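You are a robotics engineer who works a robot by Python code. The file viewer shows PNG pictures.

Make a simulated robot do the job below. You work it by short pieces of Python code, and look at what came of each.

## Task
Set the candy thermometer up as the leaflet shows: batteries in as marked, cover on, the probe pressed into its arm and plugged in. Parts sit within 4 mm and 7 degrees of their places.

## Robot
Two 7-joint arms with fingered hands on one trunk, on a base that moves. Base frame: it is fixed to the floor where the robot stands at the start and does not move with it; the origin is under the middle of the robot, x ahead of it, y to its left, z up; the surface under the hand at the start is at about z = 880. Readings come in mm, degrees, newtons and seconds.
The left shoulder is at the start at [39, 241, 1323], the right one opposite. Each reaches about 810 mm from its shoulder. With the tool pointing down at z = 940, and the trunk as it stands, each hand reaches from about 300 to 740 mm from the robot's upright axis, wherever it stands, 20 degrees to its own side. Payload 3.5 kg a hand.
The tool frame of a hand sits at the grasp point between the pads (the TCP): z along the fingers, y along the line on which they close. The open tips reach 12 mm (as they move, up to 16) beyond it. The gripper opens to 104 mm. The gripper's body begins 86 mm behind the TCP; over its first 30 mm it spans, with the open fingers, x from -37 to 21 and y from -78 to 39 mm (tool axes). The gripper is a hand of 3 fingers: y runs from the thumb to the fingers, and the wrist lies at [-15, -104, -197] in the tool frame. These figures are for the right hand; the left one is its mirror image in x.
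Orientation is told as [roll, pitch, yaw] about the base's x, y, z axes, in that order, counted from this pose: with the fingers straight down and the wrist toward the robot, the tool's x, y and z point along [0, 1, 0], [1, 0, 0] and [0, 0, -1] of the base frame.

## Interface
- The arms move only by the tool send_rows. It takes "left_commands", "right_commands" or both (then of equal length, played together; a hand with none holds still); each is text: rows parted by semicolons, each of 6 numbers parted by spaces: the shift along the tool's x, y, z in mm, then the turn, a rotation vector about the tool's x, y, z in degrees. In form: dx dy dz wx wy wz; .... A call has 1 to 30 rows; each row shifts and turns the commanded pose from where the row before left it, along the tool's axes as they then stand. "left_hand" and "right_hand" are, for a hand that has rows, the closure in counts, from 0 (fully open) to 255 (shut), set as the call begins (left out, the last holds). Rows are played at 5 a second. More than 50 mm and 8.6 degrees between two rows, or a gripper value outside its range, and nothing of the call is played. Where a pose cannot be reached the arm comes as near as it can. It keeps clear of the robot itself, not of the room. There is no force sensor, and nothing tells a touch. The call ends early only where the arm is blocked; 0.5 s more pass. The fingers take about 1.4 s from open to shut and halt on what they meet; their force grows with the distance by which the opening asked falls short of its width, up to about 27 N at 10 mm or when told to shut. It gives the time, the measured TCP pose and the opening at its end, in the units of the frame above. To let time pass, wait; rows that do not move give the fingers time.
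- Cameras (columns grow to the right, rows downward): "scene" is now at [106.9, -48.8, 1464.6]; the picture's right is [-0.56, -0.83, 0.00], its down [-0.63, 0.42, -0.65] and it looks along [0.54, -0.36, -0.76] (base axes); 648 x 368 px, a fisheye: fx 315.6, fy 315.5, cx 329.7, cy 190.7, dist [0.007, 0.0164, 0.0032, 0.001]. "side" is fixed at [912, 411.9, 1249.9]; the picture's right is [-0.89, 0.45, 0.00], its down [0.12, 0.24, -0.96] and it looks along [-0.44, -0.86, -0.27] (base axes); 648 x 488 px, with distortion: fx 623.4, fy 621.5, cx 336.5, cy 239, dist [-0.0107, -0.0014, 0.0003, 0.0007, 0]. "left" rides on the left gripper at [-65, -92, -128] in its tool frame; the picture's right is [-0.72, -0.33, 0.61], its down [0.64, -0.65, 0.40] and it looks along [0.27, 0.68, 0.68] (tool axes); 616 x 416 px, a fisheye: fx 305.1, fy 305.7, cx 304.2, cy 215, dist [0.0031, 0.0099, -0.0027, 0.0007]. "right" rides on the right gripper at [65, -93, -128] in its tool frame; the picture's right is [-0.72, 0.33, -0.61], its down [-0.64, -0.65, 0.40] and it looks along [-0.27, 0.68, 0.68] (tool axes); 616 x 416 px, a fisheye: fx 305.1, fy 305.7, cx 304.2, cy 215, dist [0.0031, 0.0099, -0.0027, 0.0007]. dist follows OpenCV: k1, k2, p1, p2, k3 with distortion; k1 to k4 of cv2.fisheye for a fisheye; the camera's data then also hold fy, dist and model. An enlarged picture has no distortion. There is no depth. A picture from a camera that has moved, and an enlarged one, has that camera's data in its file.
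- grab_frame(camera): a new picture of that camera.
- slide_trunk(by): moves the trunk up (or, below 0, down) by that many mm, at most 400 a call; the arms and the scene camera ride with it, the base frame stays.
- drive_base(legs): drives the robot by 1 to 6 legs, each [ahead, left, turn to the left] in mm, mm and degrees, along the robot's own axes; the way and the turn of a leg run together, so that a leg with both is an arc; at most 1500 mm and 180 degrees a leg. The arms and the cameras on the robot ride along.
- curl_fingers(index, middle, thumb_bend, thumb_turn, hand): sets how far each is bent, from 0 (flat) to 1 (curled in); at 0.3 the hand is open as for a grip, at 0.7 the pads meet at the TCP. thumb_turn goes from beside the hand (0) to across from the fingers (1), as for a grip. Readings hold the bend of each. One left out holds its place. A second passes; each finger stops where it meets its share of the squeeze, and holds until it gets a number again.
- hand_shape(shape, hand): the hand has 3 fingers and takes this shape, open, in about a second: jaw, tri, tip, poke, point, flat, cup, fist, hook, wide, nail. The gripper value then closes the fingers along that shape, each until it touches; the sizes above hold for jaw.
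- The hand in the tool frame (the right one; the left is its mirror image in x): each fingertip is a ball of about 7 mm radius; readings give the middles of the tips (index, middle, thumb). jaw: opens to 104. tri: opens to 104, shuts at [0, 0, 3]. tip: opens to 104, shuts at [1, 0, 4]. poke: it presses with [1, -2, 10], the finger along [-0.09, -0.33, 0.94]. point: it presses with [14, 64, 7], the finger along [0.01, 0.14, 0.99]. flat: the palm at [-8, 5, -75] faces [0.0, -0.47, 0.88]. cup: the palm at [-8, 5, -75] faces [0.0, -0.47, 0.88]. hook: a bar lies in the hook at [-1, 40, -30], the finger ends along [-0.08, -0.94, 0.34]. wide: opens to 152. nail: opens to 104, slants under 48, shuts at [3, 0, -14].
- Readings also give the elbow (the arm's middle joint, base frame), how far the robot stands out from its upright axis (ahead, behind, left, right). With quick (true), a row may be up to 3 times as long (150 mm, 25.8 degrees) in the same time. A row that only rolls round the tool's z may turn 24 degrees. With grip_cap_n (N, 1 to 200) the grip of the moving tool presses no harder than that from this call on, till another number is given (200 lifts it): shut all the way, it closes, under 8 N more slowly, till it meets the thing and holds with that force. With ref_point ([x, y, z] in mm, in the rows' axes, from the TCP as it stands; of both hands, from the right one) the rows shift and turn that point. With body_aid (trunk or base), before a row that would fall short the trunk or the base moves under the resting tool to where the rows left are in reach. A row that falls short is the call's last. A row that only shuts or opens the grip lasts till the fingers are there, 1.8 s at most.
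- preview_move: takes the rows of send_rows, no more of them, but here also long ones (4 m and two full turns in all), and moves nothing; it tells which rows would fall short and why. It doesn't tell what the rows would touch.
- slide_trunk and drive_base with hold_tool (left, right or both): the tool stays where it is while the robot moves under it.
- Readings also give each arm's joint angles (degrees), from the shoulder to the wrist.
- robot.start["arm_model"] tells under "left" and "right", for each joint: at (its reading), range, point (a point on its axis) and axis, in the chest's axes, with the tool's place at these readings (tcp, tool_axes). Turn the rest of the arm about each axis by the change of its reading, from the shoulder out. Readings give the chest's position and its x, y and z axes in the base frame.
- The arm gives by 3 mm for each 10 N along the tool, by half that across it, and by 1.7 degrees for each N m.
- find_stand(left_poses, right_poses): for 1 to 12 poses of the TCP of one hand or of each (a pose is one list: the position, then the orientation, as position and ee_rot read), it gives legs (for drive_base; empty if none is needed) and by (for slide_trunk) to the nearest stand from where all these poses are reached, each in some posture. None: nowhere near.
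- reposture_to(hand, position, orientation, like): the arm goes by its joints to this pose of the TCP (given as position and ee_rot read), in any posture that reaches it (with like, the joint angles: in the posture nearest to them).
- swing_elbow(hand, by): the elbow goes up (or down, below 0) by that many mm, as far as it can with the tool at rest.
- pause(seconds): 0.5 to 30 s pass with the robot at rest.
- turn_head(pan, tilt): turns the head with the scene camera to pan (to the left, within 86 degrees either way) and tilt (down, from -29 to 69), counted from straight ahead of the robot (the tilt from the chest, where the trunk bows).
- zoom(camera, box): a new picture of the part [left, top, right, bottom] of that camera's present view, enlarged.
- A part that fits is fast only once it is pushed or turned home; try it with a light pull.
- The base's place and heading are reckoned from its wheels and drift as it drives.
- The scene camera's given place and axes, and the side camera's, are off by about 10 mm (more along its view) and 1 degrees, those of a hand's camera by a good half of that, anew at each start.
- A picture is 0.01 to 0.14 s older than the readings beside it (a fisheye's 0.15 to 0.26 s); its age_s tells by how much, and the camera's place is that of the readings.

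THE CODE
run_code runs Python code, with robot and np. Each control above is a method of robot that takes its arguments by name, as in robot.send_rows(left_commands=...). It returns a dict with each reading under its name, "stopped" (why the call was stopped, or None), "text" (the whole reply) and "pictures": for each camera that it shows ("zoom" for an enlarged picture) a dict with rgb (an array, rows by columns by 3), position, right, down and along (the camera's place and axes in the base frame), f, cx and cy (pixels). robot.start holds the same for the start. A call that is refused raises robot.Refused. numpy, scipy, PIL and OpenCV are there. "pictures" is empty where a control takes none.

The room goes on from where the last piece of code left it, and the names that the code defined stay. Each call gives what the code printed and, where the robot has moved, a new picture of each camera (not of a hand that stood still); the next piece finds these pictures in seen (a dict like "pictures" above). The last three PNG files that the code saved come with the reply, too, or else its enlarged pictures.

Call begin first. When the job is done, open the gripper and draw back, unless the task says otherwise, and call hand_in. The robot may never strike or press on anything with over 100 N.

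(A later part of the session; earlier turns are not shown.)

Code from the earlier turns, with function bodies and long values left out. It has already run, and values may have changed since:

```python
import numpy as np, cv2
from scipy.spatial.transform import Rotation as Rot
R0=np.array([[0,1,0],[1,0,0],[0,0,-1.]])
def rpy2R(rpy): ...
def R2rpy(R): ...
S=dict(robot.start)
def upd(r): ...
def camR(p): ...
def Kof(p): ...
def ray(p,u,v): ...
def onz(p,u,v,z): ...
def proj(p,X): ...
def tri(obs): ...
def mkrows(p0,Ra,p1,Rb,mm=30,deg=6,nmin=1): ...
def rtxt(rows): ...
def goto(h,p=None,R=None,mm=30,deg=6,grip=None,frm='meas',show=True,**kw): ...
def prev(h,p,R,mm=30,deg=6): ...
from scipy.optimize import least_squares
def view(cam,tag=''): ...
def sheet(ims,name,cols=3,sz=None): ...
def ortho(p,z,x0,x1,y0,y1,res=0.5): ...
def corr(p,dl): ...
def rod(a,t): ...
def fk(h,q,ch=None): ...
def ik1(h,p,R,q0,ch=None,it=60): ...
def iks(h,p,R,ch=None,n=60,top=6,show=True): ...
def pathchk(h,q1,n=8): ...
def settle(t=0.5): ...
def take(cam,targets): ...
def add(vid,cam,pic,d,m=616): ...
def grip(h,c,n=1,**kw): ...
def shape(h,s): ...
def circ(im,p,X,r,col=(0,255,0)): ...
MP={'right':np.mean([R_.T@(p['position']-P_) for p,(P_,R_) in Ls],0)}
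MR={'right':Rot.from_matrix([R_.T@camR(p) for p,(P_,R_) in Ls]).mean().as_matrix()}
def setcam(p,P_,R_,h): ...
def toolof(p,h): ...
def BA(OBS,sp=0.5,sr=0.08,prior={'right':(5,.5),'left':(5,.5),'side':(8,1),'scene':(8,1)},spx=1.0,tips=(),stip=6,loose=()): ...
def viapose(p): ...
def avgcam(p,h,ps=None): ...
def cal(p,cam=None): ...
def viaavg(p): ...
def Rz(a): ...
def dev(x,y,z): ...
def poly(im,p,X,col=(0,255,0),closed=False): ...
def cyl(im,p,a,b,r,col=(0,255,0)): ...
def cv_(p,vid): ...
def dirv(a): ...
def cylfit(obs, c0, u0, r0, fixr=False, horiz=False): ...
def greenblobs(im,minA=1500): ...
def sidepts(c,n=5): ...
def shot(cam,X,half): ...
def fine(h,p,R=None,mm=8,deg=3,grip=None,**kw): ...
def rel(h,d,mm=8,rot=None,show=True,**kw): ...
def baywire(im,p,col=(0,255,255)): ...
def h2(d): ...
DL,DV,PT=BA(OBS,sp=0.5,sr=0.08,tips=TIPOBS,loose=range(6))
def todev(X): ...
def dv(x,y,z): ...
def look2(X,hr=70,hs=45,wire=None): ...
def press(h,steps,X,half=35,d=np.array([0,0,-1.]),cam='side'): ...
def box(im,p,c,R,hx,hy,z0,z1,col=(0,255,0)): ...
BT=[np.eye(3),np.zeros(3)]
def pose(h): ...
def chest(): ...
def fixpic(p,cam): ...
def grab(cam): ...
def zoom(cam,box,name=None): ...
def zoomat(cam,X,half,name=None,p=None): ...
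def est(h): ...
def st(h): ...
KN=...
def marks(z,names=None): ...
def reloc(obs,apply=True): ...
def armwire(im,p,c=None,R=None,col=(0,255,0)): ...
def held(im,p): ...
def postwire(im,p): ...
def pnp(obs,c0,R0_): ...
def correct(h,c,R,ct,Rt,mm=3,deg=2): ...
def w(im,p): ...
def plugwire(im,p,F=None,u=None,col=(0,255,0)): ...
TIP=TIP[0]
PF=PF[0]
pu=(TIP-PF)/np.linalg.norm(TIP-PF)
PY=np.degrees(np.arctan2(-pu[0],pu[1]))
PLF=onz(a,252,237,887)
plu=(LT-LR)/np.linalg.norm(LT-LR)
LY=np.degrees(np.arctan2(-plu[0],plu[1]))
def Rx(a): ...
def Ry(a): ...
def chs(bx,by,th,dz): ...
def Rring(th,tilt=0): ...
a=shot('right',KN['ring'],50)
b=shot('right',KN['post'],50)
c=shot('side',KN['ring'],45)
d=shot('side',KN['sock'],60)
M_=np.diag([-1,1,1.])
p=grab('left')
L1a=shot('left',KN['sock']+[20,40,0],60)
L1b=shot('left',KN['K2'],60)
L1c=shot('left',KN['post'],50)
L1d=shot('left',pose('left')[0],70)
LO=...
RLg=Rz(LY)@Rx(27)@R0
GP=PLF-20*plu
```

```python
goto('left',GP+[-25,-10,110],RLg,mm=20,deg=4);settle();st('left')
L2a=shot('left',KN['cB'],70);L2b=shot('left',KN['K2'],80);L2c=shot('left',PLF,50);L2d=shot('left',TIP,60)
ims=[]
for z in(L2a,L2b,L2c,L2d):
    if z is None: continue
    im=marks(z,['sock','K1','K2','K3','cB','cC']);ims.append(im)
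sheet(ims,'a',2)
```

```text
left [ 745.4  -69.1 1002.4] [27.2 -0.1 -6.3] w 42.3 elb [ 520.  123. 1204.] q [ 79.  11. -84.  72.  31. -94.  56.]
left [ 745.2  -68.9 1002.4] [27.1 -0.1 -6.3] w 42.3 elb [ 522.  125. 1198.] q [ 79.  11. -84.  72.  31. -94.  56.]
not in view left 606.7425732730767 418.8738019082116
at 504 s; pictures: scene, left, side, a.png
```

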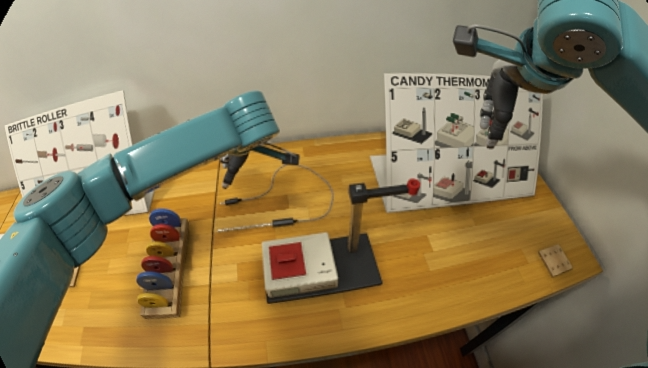

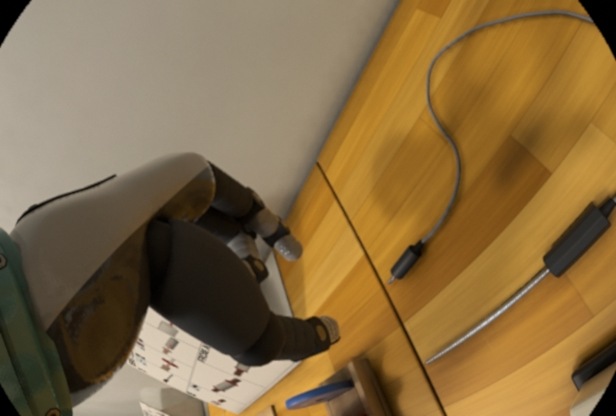

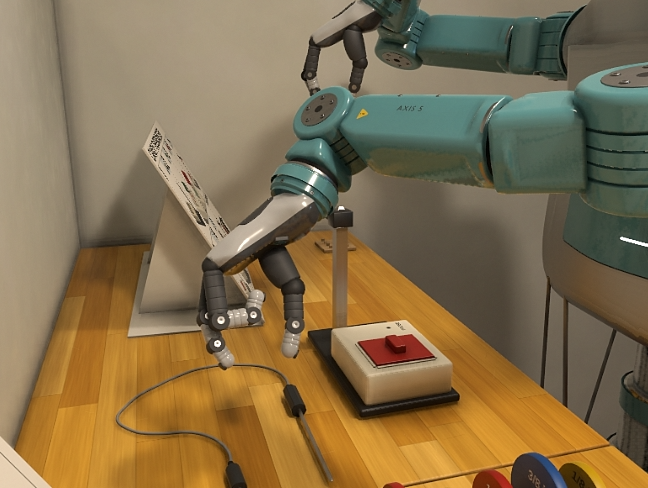

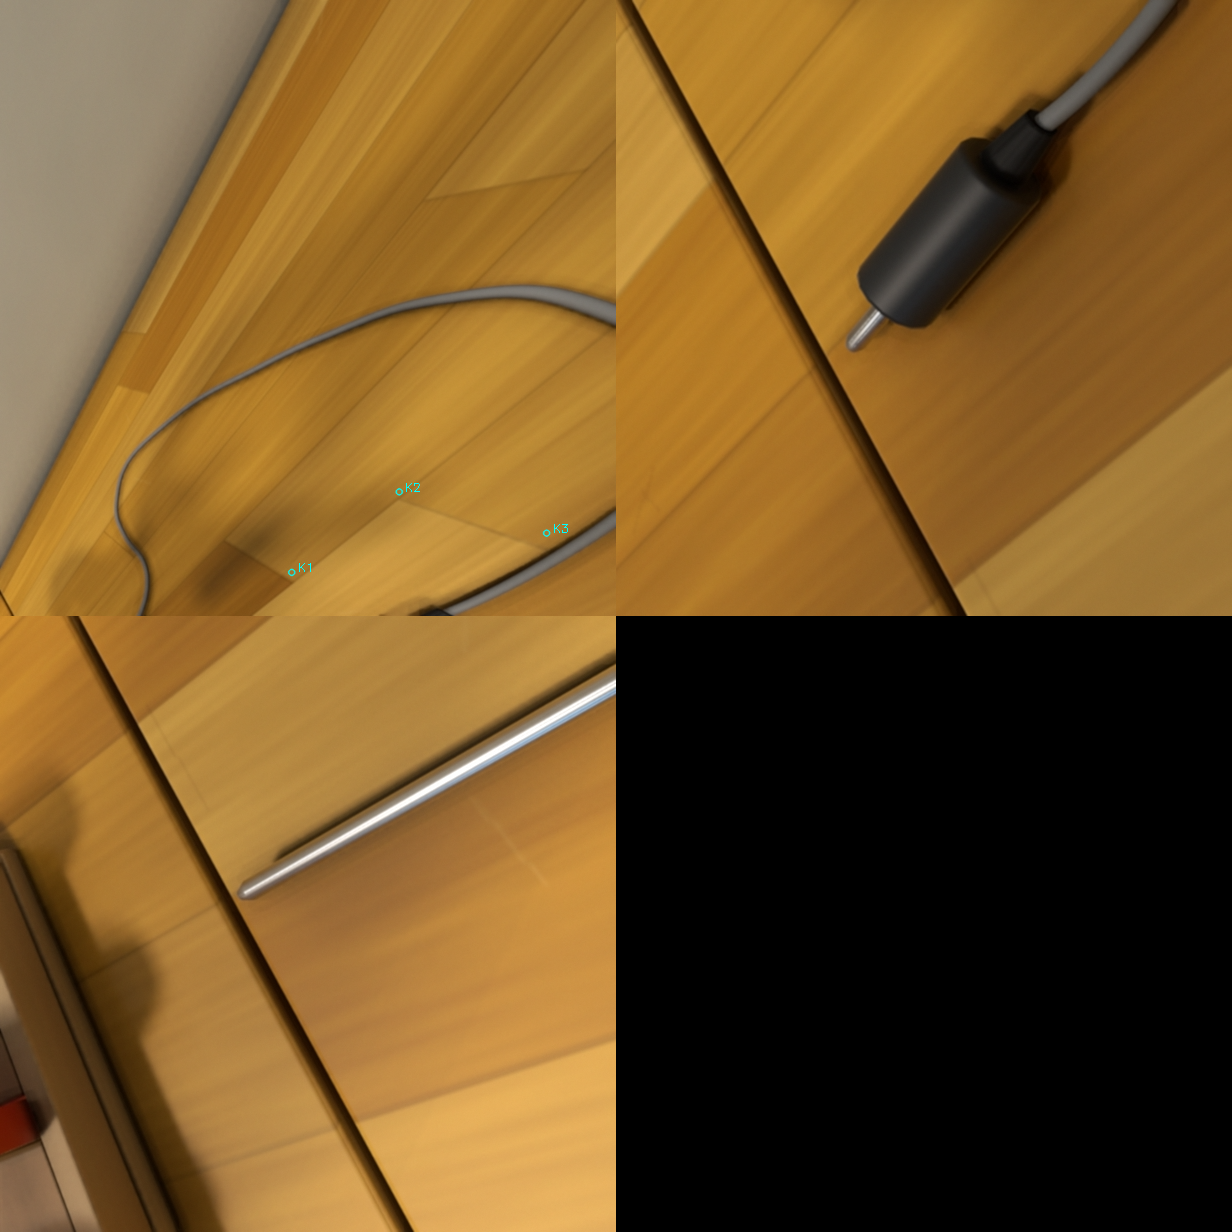

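```python
KN['ptip']=TIP.copy();KN['plugtip']=PLF+14*plu
LO+=[(2,L2b,'K1',295,582),(2,L2b,'K2',400,501),(2,L2b,'K3',545,549),(2,L2c,'plugtip',235,347),(2,L2d,'ptip',241,277)]
def fitcam(LO,sk={}):
    vs=sorted({o[0] for o in LO});pn=sorted({o[2] for o in LO})
    def un(x): return x[:6],x[6:6+6*len(vs)].reshape(-1,6),x[6+6*len(vs):].reshape(-1,3)
    def f(x):
        c,v,dX=un(x);res=[]
        for vi,p,n,u,w in LO:
            res.append((proj(corr(p,c+v[vs.index(vi)]),KN[n]+dX[pn.index(n)])[0]-[u,w])/1.5)
        res+= [c/np.array([5,5,5,.5,.5,.5]),(v/np.array([.6,.6,.6,.1,.1,.1])).ravel(),(dX/np.array([sk.get(n,0.7) for n in pn])[:,None]).ravel()]
        return np.concatenate(res)
    s=least_squares(f,np.zeros(6+6*len(vs)+3*len(pn)),loss='soft_l1',f_scale=2)
    c,v,dX=un(s.x);sd=np.sqrt(np.diag(np.linalg.inv(s.jac.T@s.jac)))[:6]
    print('c',np.round(c,2).tolist(),'sd',np.round(sd,2).tolist(),'cost',s.cost);print(np.round(v,2).tolist());print({n:np.round(d,1).tolist() for n,d in zip(pn,dX)})
    return c
dl=fitcam(LO,{'plugtip':1.5,'ptip':1.2,'cB':1,'cC':1})
DL['left']=dl
def tipwire(im,p,h,col=(255,0,255)):
    P_,R_=p.get('tool') if p.get('cam')==h and 'tool' in p else est(h)
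    for t in S[h+'_fingertips']:
        X=P_+R_@np.array(t);w=X-np.array(p['position']);w/=np.linalg.norm(w);e1=np.cross(w,[0,0,1.]);e1/=np.linalg.norm(e1);e2=np.cross(w,e1)
        an=np.linspace(0,2*np.pi,40);poly(im,p,X+7*(np.outer(np.cos(an),e1)+np.outer(np.sin(an),e2)),col)
a=shot('left',pose('left')[0],70);b=shot('side',pose('left')[0],60);c=shot('left',PLF,50);d=shot('side',PLF-15*plu,40)
ims=[z['rgb'].copy() for z in(a,b,c,d)]
tipwire(ims[0],a,'left');tipwire(ims[1],b,'left');plugwire(ims[2],c);plugwire(ims[3],d)
sheet(ims,'a',2)
```

```text
c [0.93, -2.99, 0.08, 0.08, -0.05, -0.6] sd [1.38, 1.48, 0.85, 0.18, 0.22, 0.27] cost 6.88762914141375
[[0.06, -0.2, -0.16, 0.05, 0.01, -0.0], [-0.05, 0.16, 0.16, -0.05, -0.02, -0.02]]
{'K1': [-1.0, -0.3, -0.3], 'K2': [0.2, -0.4, 0.2], 'K3': [0.0, 0.6, -0.1], 'cB': [-0.1, -0.0, -0.0], 'cC': [-0.3, 0.2, -0.1], 'plugtip': [1.3, -1.7, -0.3], 'post': [-0.0, 0.3, -0.3], 'ptip': [1.0, 0.6, 0.8], 'ring': [0.5, -0.1, 0.2], 'sock': [-0.2, -0.1, 0.0]}
at 504 s; pictures: a.png
```

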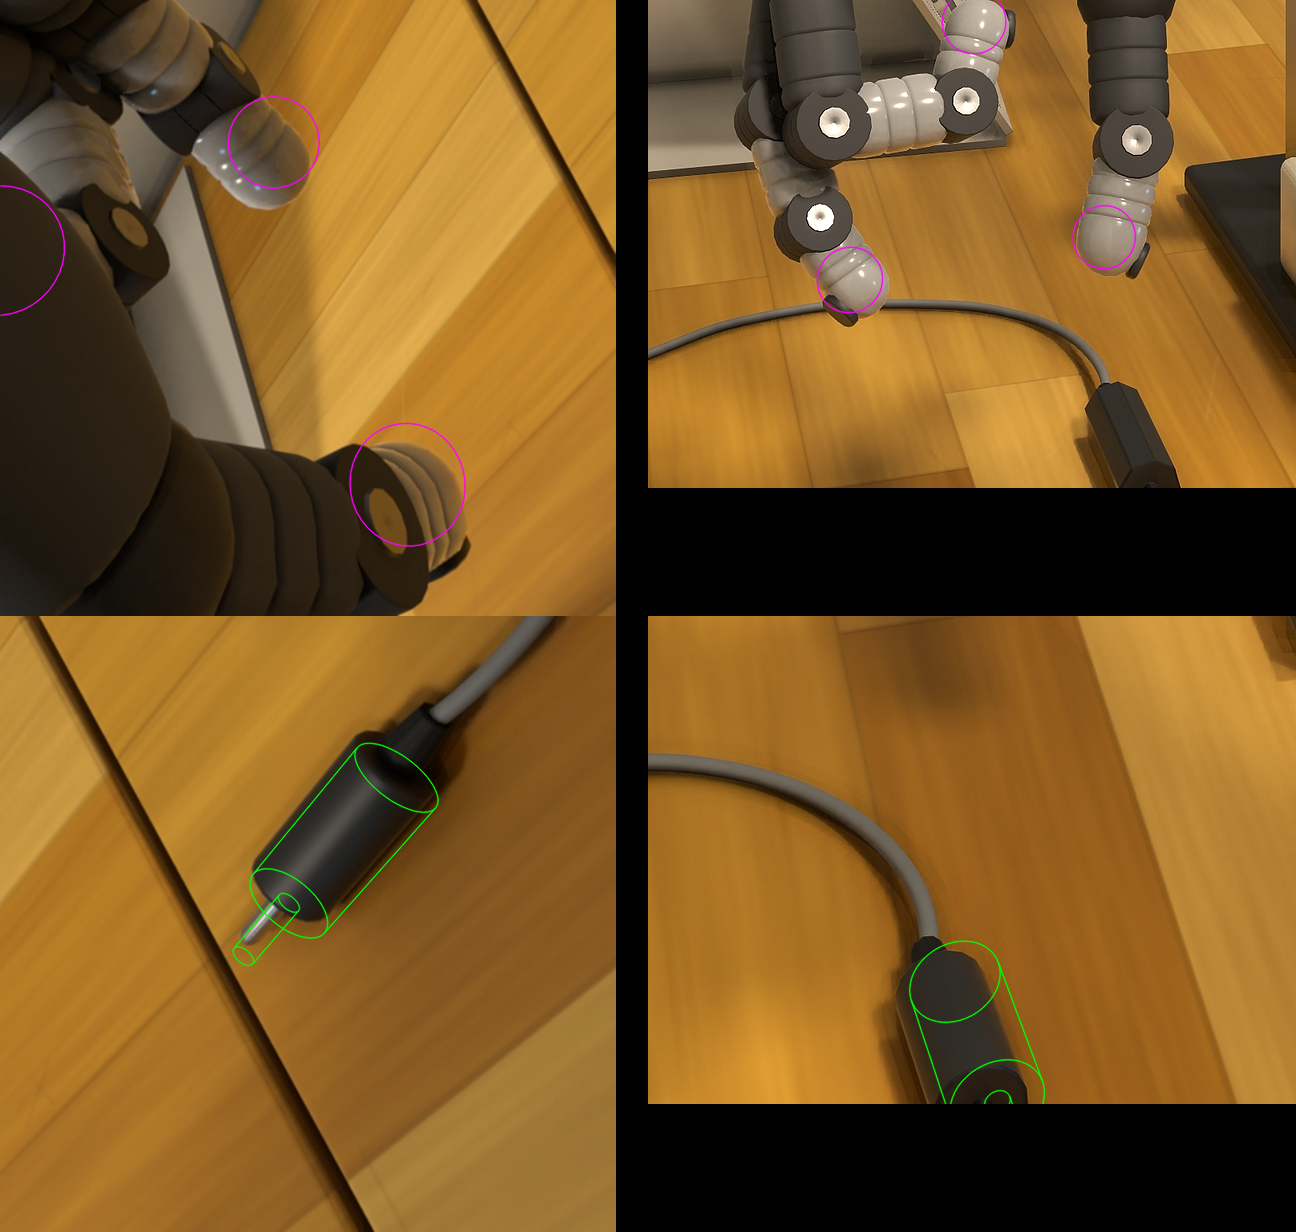

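```python
a0=avgcam(zoomat('left',pose('left')[0],70),'left')
# same zoom box as before? use the calibrated picture's intrinsics with the uncorrected mount
a_raw=setcam(a,np.zeros(3),np.eye(3),'left')
# zoom has own axes: recover by undoing DL
def uncorr(p,dl):
    q=dict(p);C=camR(p)@Rot.from_rotvec(np.radians(dl[3:])).as_matrix().T;q['right'],q['down'],q['along']=C.T;q['position']=np.array(p['position'])-C@dl[:3];return q
au=uncorr(a,DL['left']);P_,R_=a['tool'];ft=np.array(S['left_fingertips'])
print(camR(au)-camR(a_raw)@np.eye(3) if False else np.round(R_.T@camR(au),3),np.round(MR['left'],3))
LT=[(au,P_+R_@ft[0],264,161),(au,P_+R_@ft[2],405,503)]
def fitcam(LO,LT,sk={}):
    vs=sorted({o[0] for o in LO});pn=sorted({o[2] for o in LO})
    def un(x): return x[:6],x[9:9+6*len(vs)].reshape(-1,6),x[9+6*len(vs):].reshape(-1,3),x[6:9]
    def f(x):
        c,v,dX,t=un(x);res=[]
        for p,X,u,w in LT: res.append((proj(corr(p,c),X)[0]-[u,w])/4)
        for vi,p,n,u,w in LO:
            res.append((proj(corr(p,c+v[vs.index(vi)]),KN[n]+dX[pn.index(n)]-t)[0]-[u,w])/1.5)
        res+= [c/np.array([5,5,5,.5,.5,.5]),(v/np.array([.6,.6,.6,.1,.1,.1])).ravel(),(dX/np.array([sk.get(n,0.7) for n in pn])[:,None]).ravel(),t/1.0]
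        return np.concatenate(res)
    s=least_squares(f,np.zeros(9+6*len(vs)+3*len(pn)),loss='soft_l1',f_scale=2)
    c,v,dX,t=un(s.x);sd=np.sqrt(np.diag(np.linalg.inv(s.jac.T@s.jac)))[:6]
    print('c',np.round(c,2).tolist(),'sd',np.round(sd,2).tolist(),'cost',s.cost,'arm off',t,'tips',s.fun[:2*len(LT)]*4);print(np.round(v,2).tolist());print({n:np.round(d,1).tolist() for n,d in zip(pn,dX)})
    return c
DL['left']=fitcam(LO,LT,{'plugtip':2,'ptip':1.2,'cB':1,'cC':1})
a=shot('left',pose('left')[0],70);c=shot('left',PLF,50);d=shot('side',PLF-15*plu,40)
ims=[z['rgb'].copy() for z in(a,c,d)]
tipwire(ims[0],a,'left');F=PLF+[1.8,-1.5,0];plugwire(ims[1],c,F);plugwire(ims[2],d,F)
sheet(ims,'a',2)
```

```text
[[-0.7  0.6  0.3]
 [-0.3 -0.7  0.7]
 [ 0.6  0.4  0.7]] [[-0.7  0.6  0.3]
 [-0.3 -0.7  0.7]
 [ 0.6  0.4  0.7]]
c [1.76, -5.5, 0.62, 0.04, -0.03, -0.27] sd [0.76, 0.77, 1.07, 0.17, 0.21, 0.21] cost 8.493317353969879 arm off [-0.3  0.7  0.4] tips [ 4.1 -3.2 -2.5  0.9]
[[-0.06, -0.18, -0.13, 0.03, -0.01, -0.02], [-0.01, 0.41, 0.1, -0.06, -0.01, -0.0]]
{'K1': [-1.0, -0.5, -0.3], 'K2': [0.1, -0.5, 0.2], 'K3': [0.1, 0.6, -0.2], 'cB': [0.3, -0.1, 0.1], 'cC': [-0.1, 0.2, -0.1], 'plugtip': [1.8, -2.4, -0.5], 'post': [-0.1, 0.2, -0.2], 'ptip': [1.7, 0.4, 0.7], 'ring': [0.3, -0.0, 0.1], 'sock': [-0.1, 0.0, -0.0]}
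at 504 s; pictures: a.png
```

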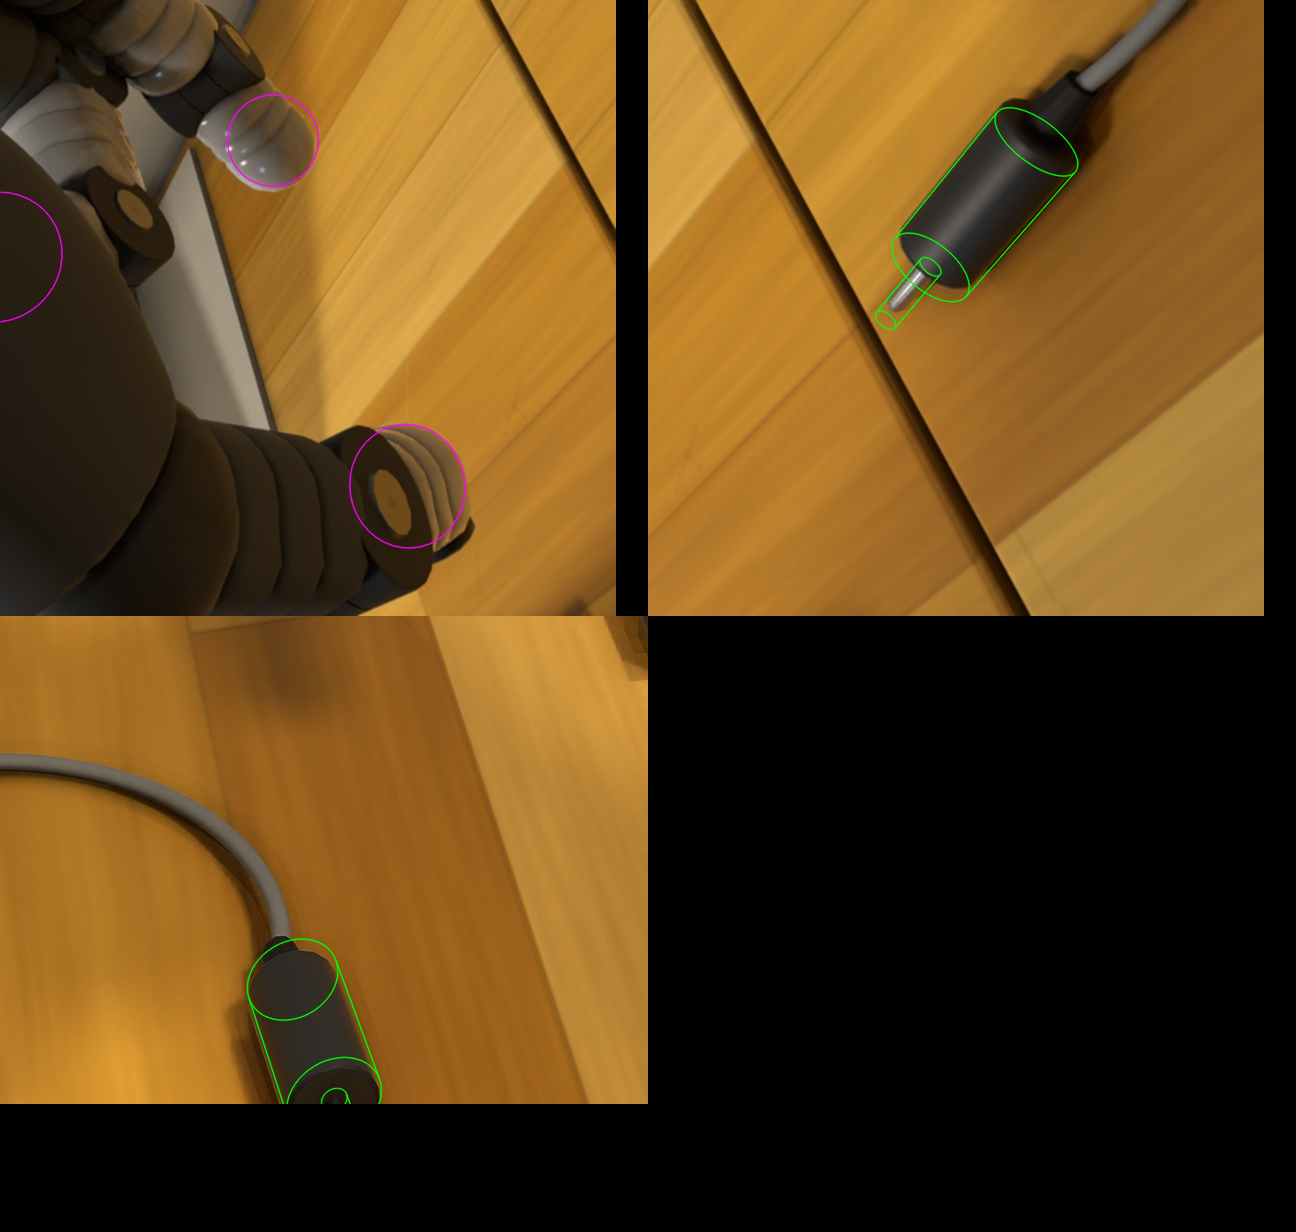

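```python
PLF=np.array([774.6,-42.3,886.7])
zt=RLg[:,2]
# want ball centres (tool z=3.5) over the body 18 mm behind its front
GP=PLF-18*plu;GP[2]=890.3;GP=GP-3.5*zt;print(GP)
goto('left',GP+[0,0,45],RLg,mm=15,grip=184)
fine('left',GP+[0,0,18],RLg);st('left');print(S['left_fingertips'])
def lookL(X,hr=70,hs=45,wire=None,name='a'):
    a=shot('left',X,hr);b=shot('side',X,hs);ims=[a['rgb'].copy(),b['rgb'].copy()]
    if wire:
        for im,p in zip(ims,(a,b)):wire(im,p)
    sheet(ims,name,2);return a,b
a,b=lookL(GP+[0,0,5],60,50,lambda im,p:(plugwire(im,p),tipwire(im,p,'left')))
```

```text
[772.4 -61.8 893.4]
left [772.8 -62.6 939.9] [27.1  0.1 -6.7] w 28.3 elb [ 511.  105. 1176.] q [ 74.   7. -86.  58.  27. -82.  54.]
fine left [770.7 -61.6 910.7] [27.1 -0.  -6.8] err [-1.7  0.2 -0.7] w 28.3
left [770.1 -61.1 910.5] [27.1  0.  -6.8] w 28.3 elb [ 502.  101. 1169.] q [ 72.   6. -88.  54.  27. -78.  56.]
[[0.1, 21.1, 3.5], [10.1, -2.9, -47.0], [0.3, -22.0, 2.9]]
at 507 s; pictures: scene, left, side, a.png
```

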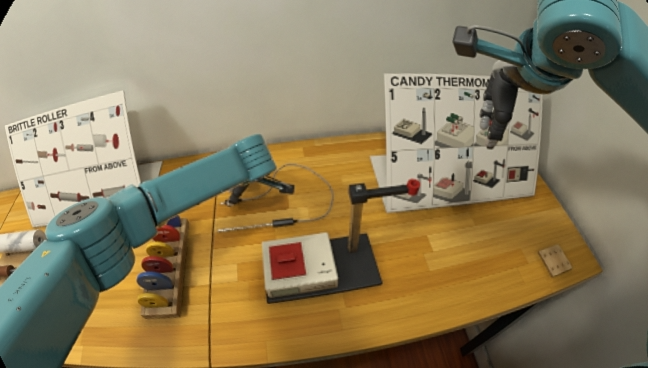

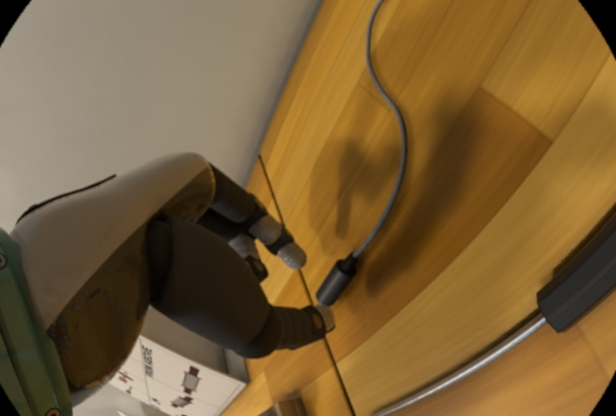

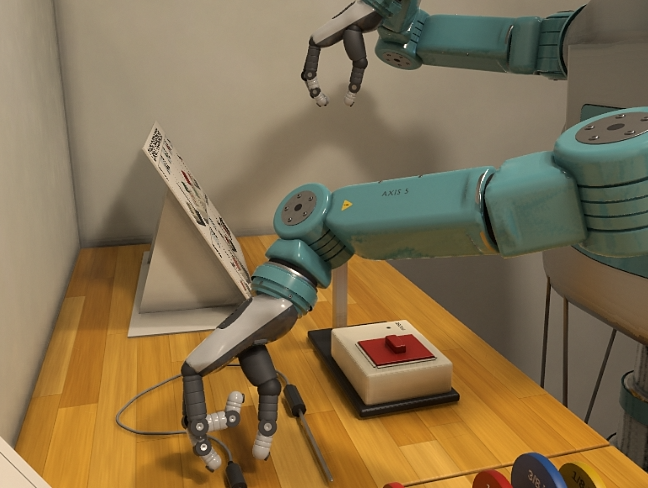

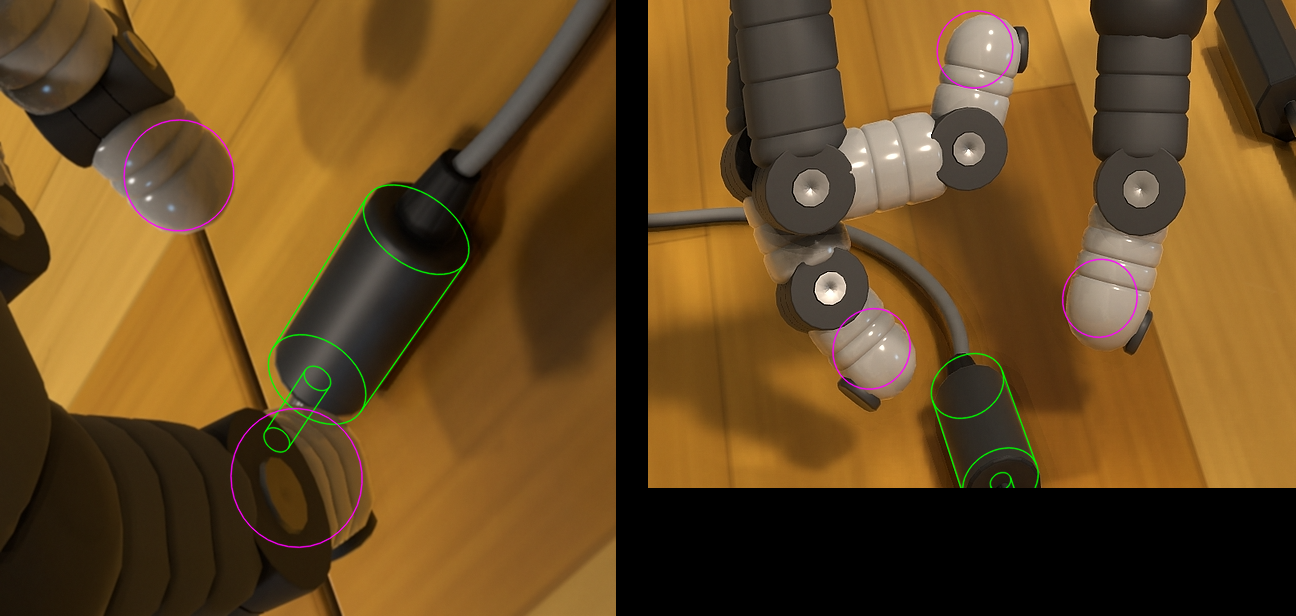

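```python
fine('left',GP+[0.3,0,0.6],RLg,mm=5);st('left');print(S['left_fingertips'])
a,b=lookL(GP+[0,0,0],60,50,lambda im,p:(plugwire(im,p),tipwire(im,p,'left')))
```

```text
fine left [773.4 -61.4 895.1] [26.6  0.2 -6.3] err [0.7 0.4 1.1] w 28.3
left [773.4 -61.6 895.8] [26.6  0.3 -6.2] w 28.3 elb [ 501.   92. 1156.] q [ 71.   4. -88.  50.  26. -75.  56.]
[[0.1, 21.1, 3.5], [10.1, -2.9, -47.0], [0.3, -22.0, 2.9]]
at 509 s; pictures: scene, left, side, a.png
```

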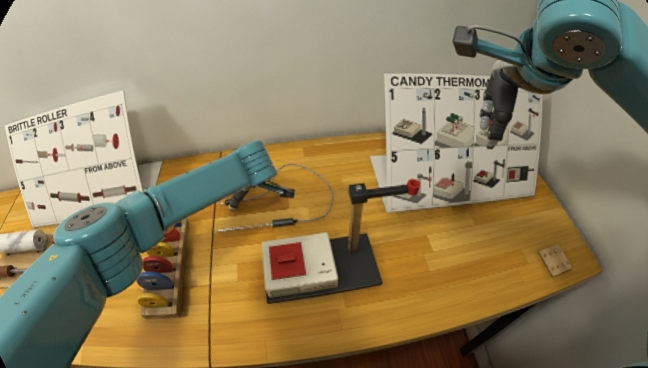

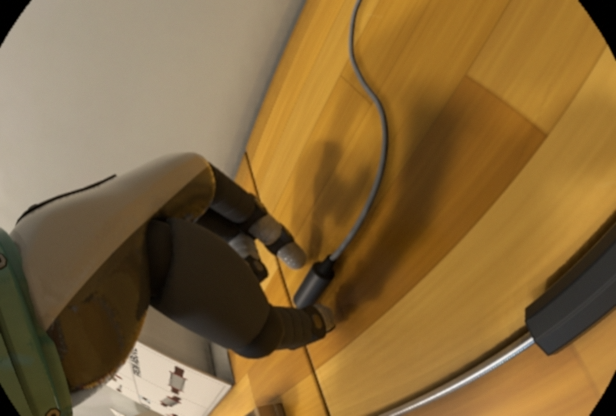

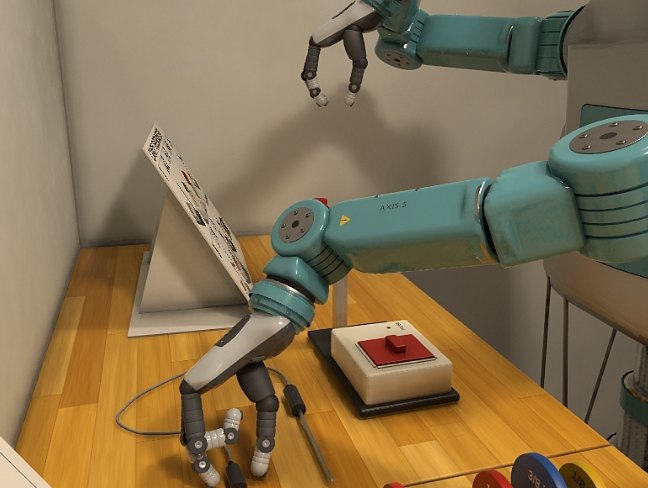

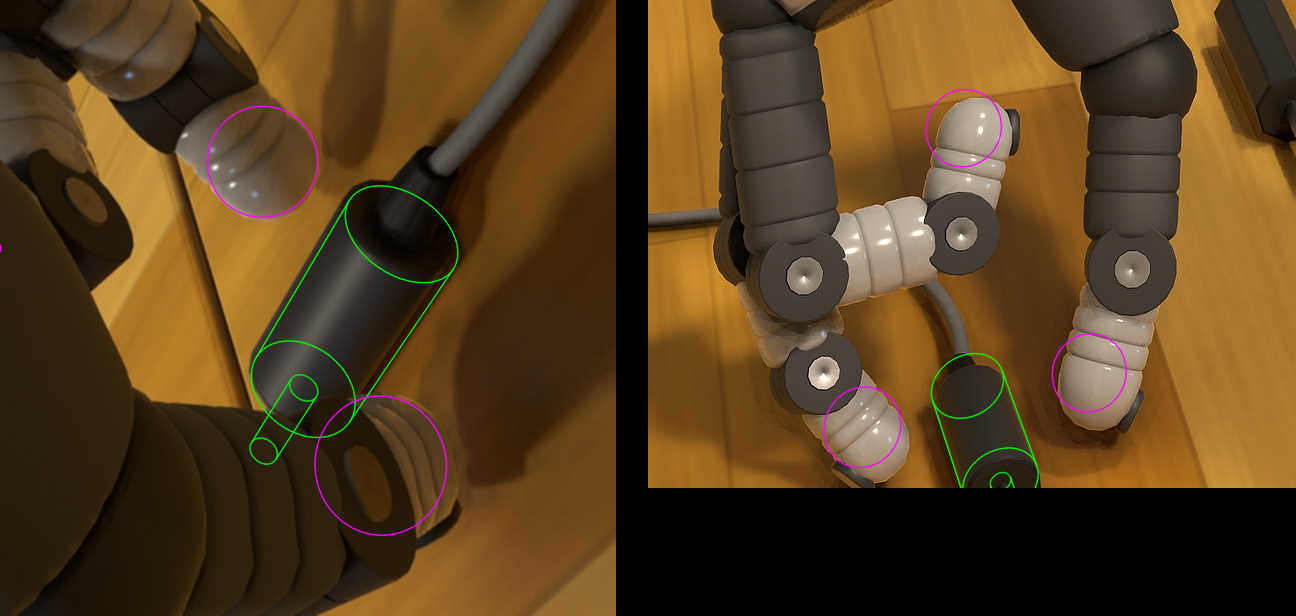

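```python
rel('left',[0,0,-1.0])
grip('left',255,grip_cap_n=8);settle();print(S['left_fingertips'],S['left_gripper_width'],est('left')[0])
a0,b0=lookL(GP,60,50,lambda im,p:(plugwire(im,p),tipwire(im,p,'left')),name='a')
P_,R_=est('left');PLt=R_.T@(PLF-P_);plut=R_.T@plu;print(PLt,plut)
rel('left',[0,-8,25],mm=6);print(S['left_fingertips'])
def heldplug():
    P_,R_=est('left');return P_+R_@PLt,R_@plut
F,u=heldplug()
a,b=lookL(F-15*u,60,50,lambda im,p:(plugwire(im,p,F,u),tipwire(im,p,'left')),name='b')
```

```text
rel left [773.1 -61.6 893.1] [26.6  0.2 -6.2] w 28.3
[[-0.9, 8.9, 3.7], [8.1, -2.6, -54.2], [-0.3, -12.9, 2.6]] 9.5 [773.1 -61.6 893.3]
[14.3 -0.5 14.6] [0.9 0.  0.4]
rel left [772.9 -69.6 918.4] [26.6  0.1 -6.2] w 9.0
[[-1.7, 10.8, 3.7], [9.2, -2.1, -58.0], [-0.8, -12.9, 2.0]]
at 513 s; pictures: scene, left, side, a.png, b.png
```

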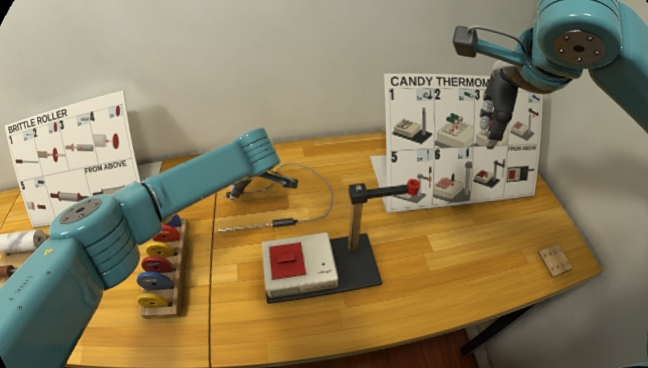

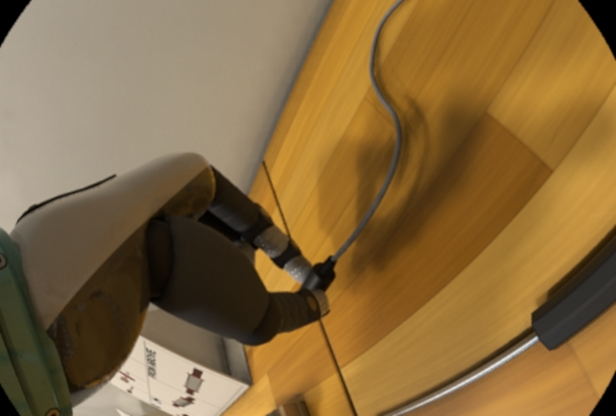

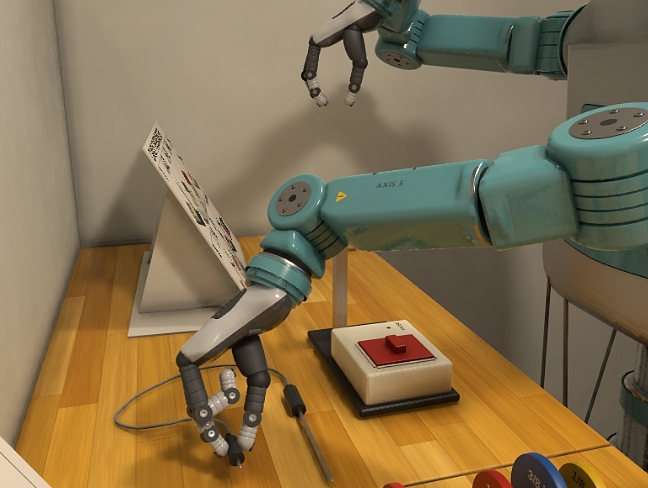

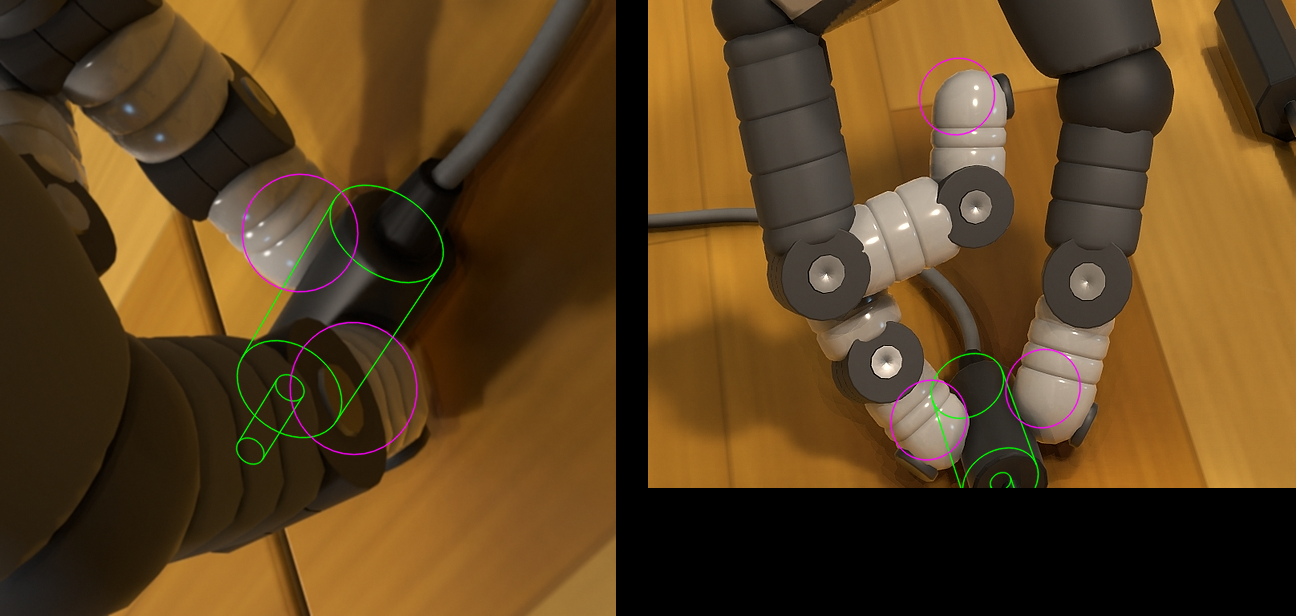

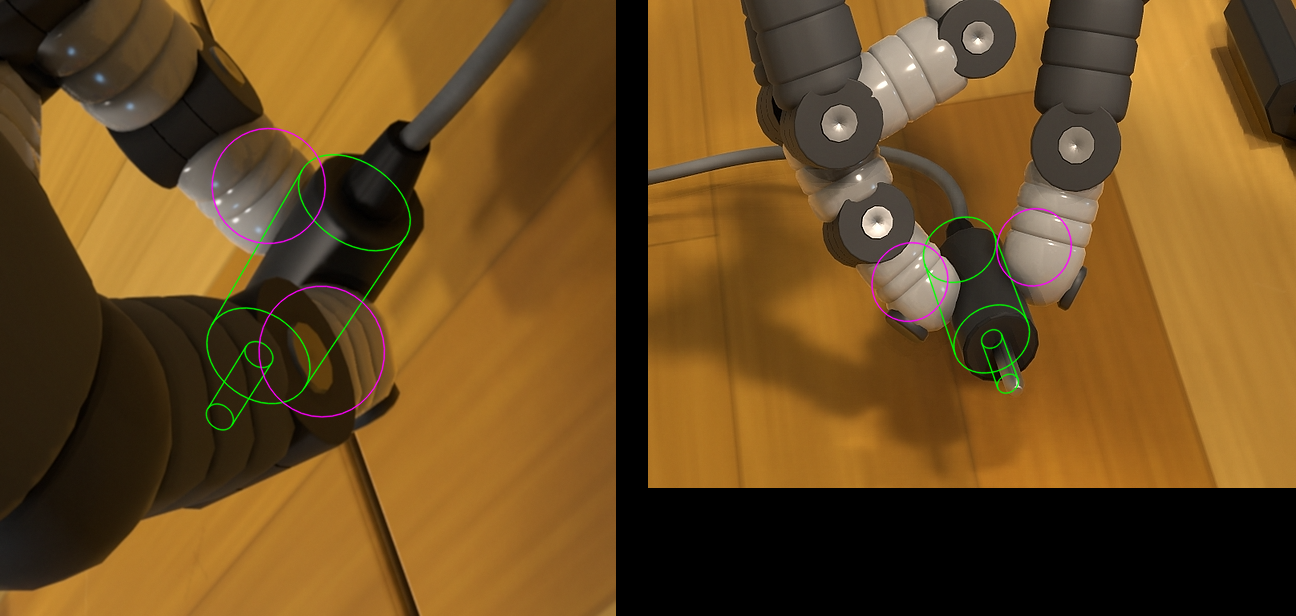

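```python
RLp=Rz(LY)@Rx(-63.4)@R0
print(RLp@plut)
PK=np.array([760,10,1015.])
iks('left',PK,RLp,top=4)
for yaw in(-6.5,15,35):
    iks('left',KN['sock']+[0,0,18],Rz(yaw)@Rx(-63.4)@R0,top=3)
prev('left',PK,RLp)
st('left')
```

```text
[ 0. -0. -1.]
left [ 760.   10. 1015.] [-63.4   0.   -6.5] 39
   m46 [ 31  23  -3  78  76 -59  18] elb [ 403  238 1042] wr [ 677  204 1090]
   m38 [  83   53 -109   78   22   18  133] elb [ 470  334 1226] wr [ 677  204 1090]
   m26 [ 59  53 -71  78 138 -21   0] elb [ 444  339 1165] wr [ 677  204 1090]
   m25 [  90   51 -121   78 -139  -21  -62] elb [ 479  325 1246] wr [ 677  204 1090]
left [ 523.6 -198.7  947.2] [-63.4   0.   -6.5] 27
   m21 [ 49  36 -91 114 -24 -38 151] elb [ 440  267 1088] wr [ 441   -5 1022]
   m14 [  64   33 -110  114  150   45   -9] elb [ 481  248 1134] wr [ 441   -5 1022]
   m5 [   3   13  -34  114 -159   37 -119] elb [256 200 978] wr [ 441   -5 1022]
left [ 523.6 -198.7  947.2] [-63.4   0.   15. ] 17
   m23 [ 34  26 -83 116 -33 -65 149] elb [ 391  230 1031] wr [ 375  -49 1022]
   m18 [ 24  24 -72 116 146  59 -40] elb [ 352  230 1009] wr [ 375  -49 1022]
   m15 [  1  11 -47 116 149  45 -69] elb [240 191 976] wr [ 375  -49 1022]
left [ 523.6 -198.7  947.2] [-63.4   0.   35. ] 20
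   m33 [ 18  11 -72 110 131  79 -36] elb [312 168 985] wr [ 333 -109 1022]
   m24 [ 22  12 -77 110 -46 -83 148] elb [334 170 992] wr [ 333 -109 1022]
   m14 [  46   13 -100  110  150   98  -13] elb [ 429  153 1048] wr [ 333 -109 1022]
every row is in reach
left fingertips at the last pose, as now bent (base frame): [[769.0, 8.0, 1014.0], [763.0, 69.0, 1033.0], [746.0, 11.0, 1015.0]]
left [771.9 -68.8 918.2] [26.7  0.2 -6.2] w 9.0 elb [ 504.   90. 1167.] q [ 73.   4. -87.  52.  27. -78.  55.]
at 513 s; pictures: scene, side
```

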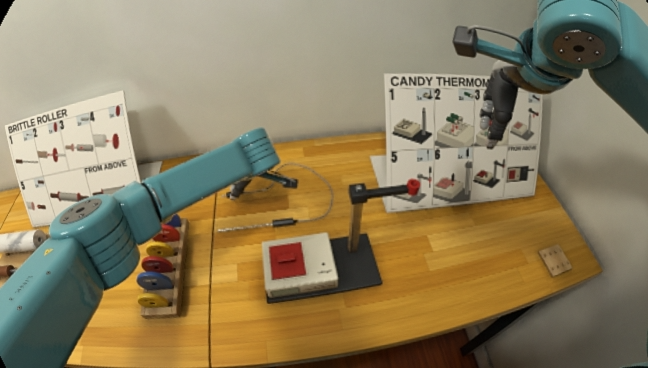

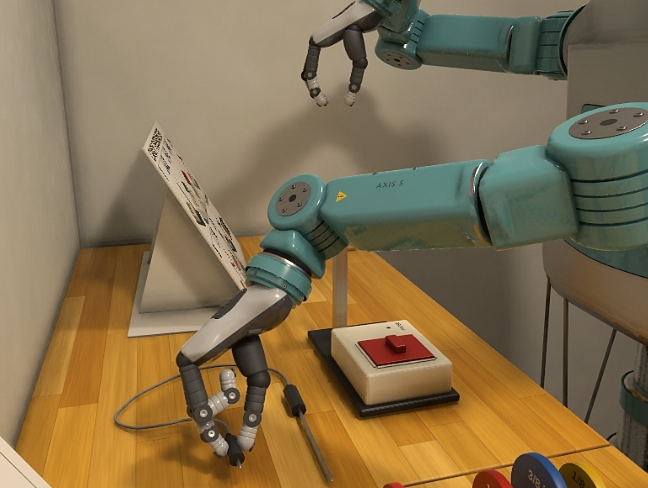

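```python
goto('left',[772,-65,985],Rz(LY)@Rx(5)@R0,mm=10,deg=4)
goto('left',[768,-30,1010],Rz(LY)@Rx(-30)@R0,mm=10,deg=4);settle();print(S['left_fingertips'])
F,u=heldplug()
a,b=lookL(F-15*u,60,50,lambda im,p:(plugwire(im,p,F,u),tipwire(im,p,'left')),name='b')
```

```text
left [772.9 -65.9 983.9] [ 5.3  0.  -6.3] w 9.0 elb [ 520.  179. 1187.] q [ 75.  21. -76.  75.  36. -76.  59.]
left [ 767.3  -27.7 1010.3] [-30.1  -0.2  -6.5] w 9.0 elb [ 472.  293. 1162.] q [ 63.  42. -61.  87.  57. -49.  57.]
[[-1.7, 10.8, 3.7], [9.2, -2.1, -58.0], [-0.8, -12.9, 2.0]]
at 518 s; pictures: scene, left, side, b.png
```

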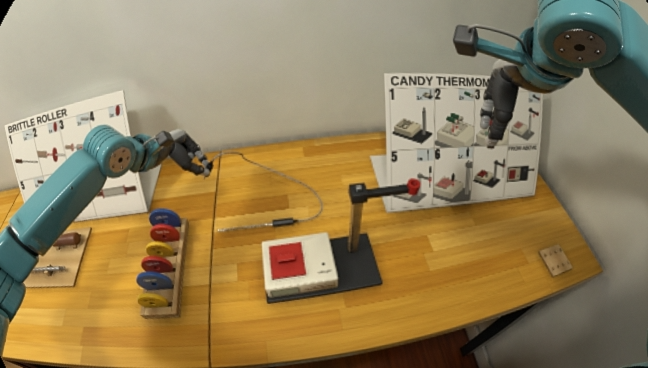

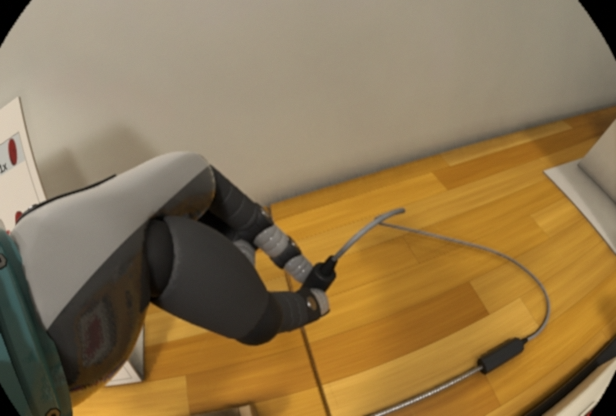

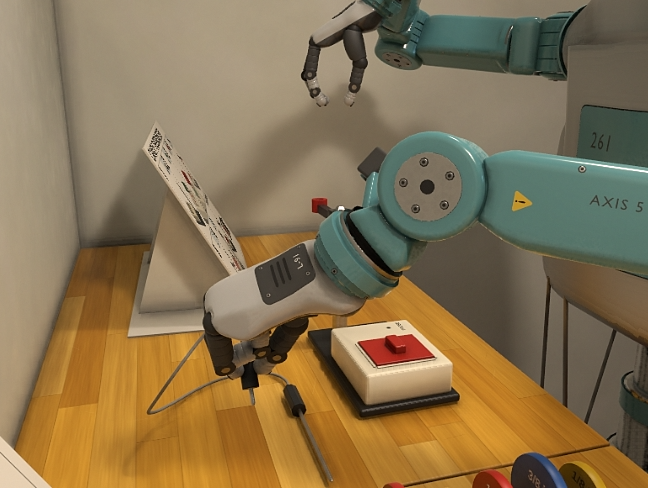

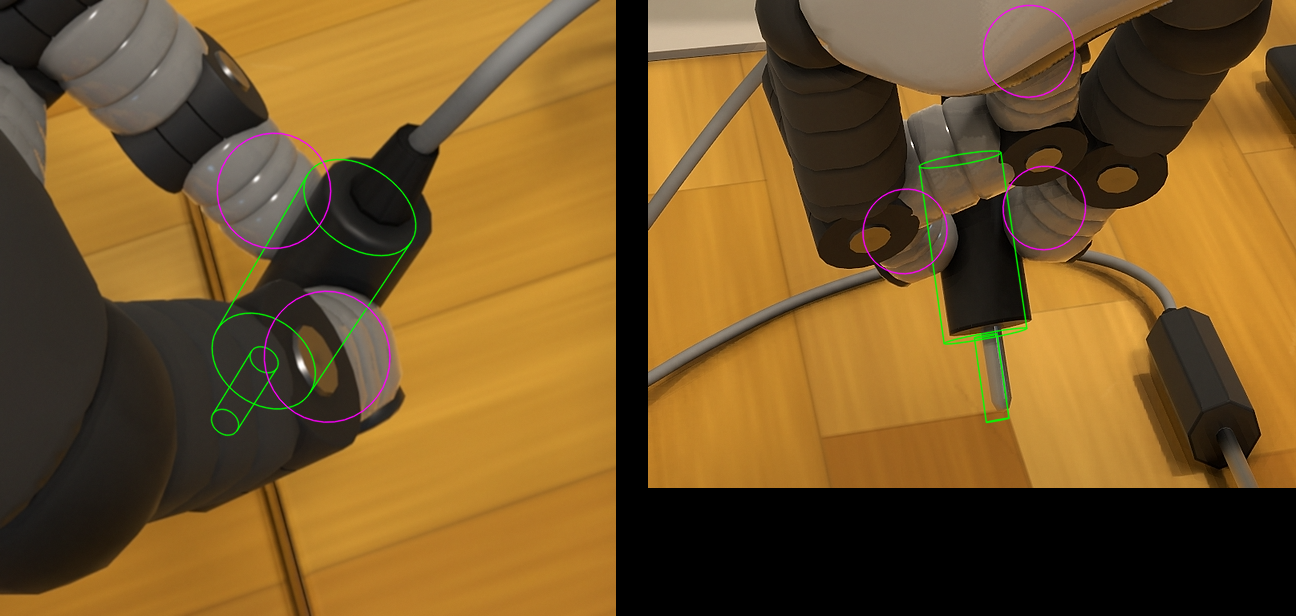

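```python
RPg=rpy2R([0,0,PY]);HP=PF-22*pu;HP[2]=893.5
def segd(X,a,b):
    t=np.clip((X-a)@(b-a)/((b-a)@(b-a)),0,1);return np.linalg.norm(a+t*(b-a)-X)
OBST=[KN['post']-[0,0,k] for k in(0,20,60)]+[KN['ring'],(KN['ring']+KN['post'])/2]
def clear(h,q=None,ch=None):
    q=S[h+'_joint angles'] if q is None else q
    pts=fk(h,np.array(q,float),ch)[2]
    return round(min(segd(X,pts[3],pts[5]) for X in OBST))
for dz in(0,60,130):
    sel=iks('right',HP+[0,0,dz],RPg,top=6);print([clear('right',q) for m,q in sel[:6]])
st('right')
prev('right',HP+[-20,-20,230],RPg)
```

```text
right [ 671.3 -156.2  893.5] [ 0.   0.  -9.7] 20
   m28 [  76    5 -100   74   36  -66   84] elb [ 412 -372 1174] wr [ 566 -153 1091]
   m26 [  83    3 -111   74 -137   61  -89] elb [ 423 -365 1206] wr [ 566 -153 1091]
   m25 [ 53   2 -66  74  13 -76  61] elb [ 367 -350 1086] wr [ 566 -153 1091]
   m19 [  93   -3 -128   74   54  -51  101] elb [ 433 -340 1251] wr [ 566 -153 1091]
   m8 [  99   -9 -139   74 -120   44  -72] elb [ 435 -314 1279] wr [ 566 -153 1091]
   m3 [  59    4  -74   74 -161   74 -113] elb [ 379 -361 1105] wr [ 566 -153 1091]
[74, 80, 77, 92, 101, 73]
right [ 671.3 -156.2  953.5] [ 0.   0.  -9.7] 22
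   m30 [  85    7 -101   81   44  -70   85] elb [ 422 -384 1219] wr [ 566 -153 1151]
   m27 [  92    4 -112   81 -129   63  -88] elb [ 429 -375 1254] wr [ 566 -153 1151]
   m25 [ 56   2 -61  81  14 -85  57] elb [ 376 -352 1099] wr [ 566 -153 1151]
   m13 [ 107   -5 -134   81   65  -47  104] elb [ 432 -329 1322] wr [ 566 -153 1151]
   m11 [  67    6  -76   81 -153   81 -111] elb [ 397 -376 1140] wr [ 566 -153 1151]
   m0 [  37  -17  -29   81  164   85 -151] elb [ 324 -253 1050] wr [ 566 -153 1151]
[112, 121, 93, 136, 95, 116]
right [ 671.3 -156.2 1023.5] [ 0.   0.  -9.7] 23
   m31 [  89    8  -93   85 -132   78  -99] elb [ 424 -394 1244] wr [ 566 -153 1221]
   m31 [ 91   8 -96  85  51 -75  82] elb [ 425 -393 1256] wr [ 566 -153 1221]
   m24 [ 111    1 -122   85   68  -56   95] elb [ 424 -360 1346] wr [ 566 -153 1221]
   m20 [ 60   0 -55  85  16 -95  54] elb [ 391 -347 1120] wr [ 566 -153 1221]
   m16 [ 117   -3 -131   85 -105   49  -82] elb [ 419 -337 1373] wr [ 566 -153 1221]
   m10 [  68    4  -66   85 -154   91 -118] elb [ 403 -370 1151] wr [ 566 -153 1221]
[162, 165, 185, 124, 187, 131]
right [ 483.7 -429.2 1199.2] [  0.    0.  -42.2] w 23.0 elb [ 263. -590. 1296.] q [  97.   58.  -65.  131.   70. -115.   91.]
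every row is in reach
right fingertips at the last pose, as now bent (base frame): [[671.0, -168.0, 1120.0], [668.0, -184.0, 1120.0], [631.0, -170.0, 1121.0]]
at 518 s; pictures: scene, side
```

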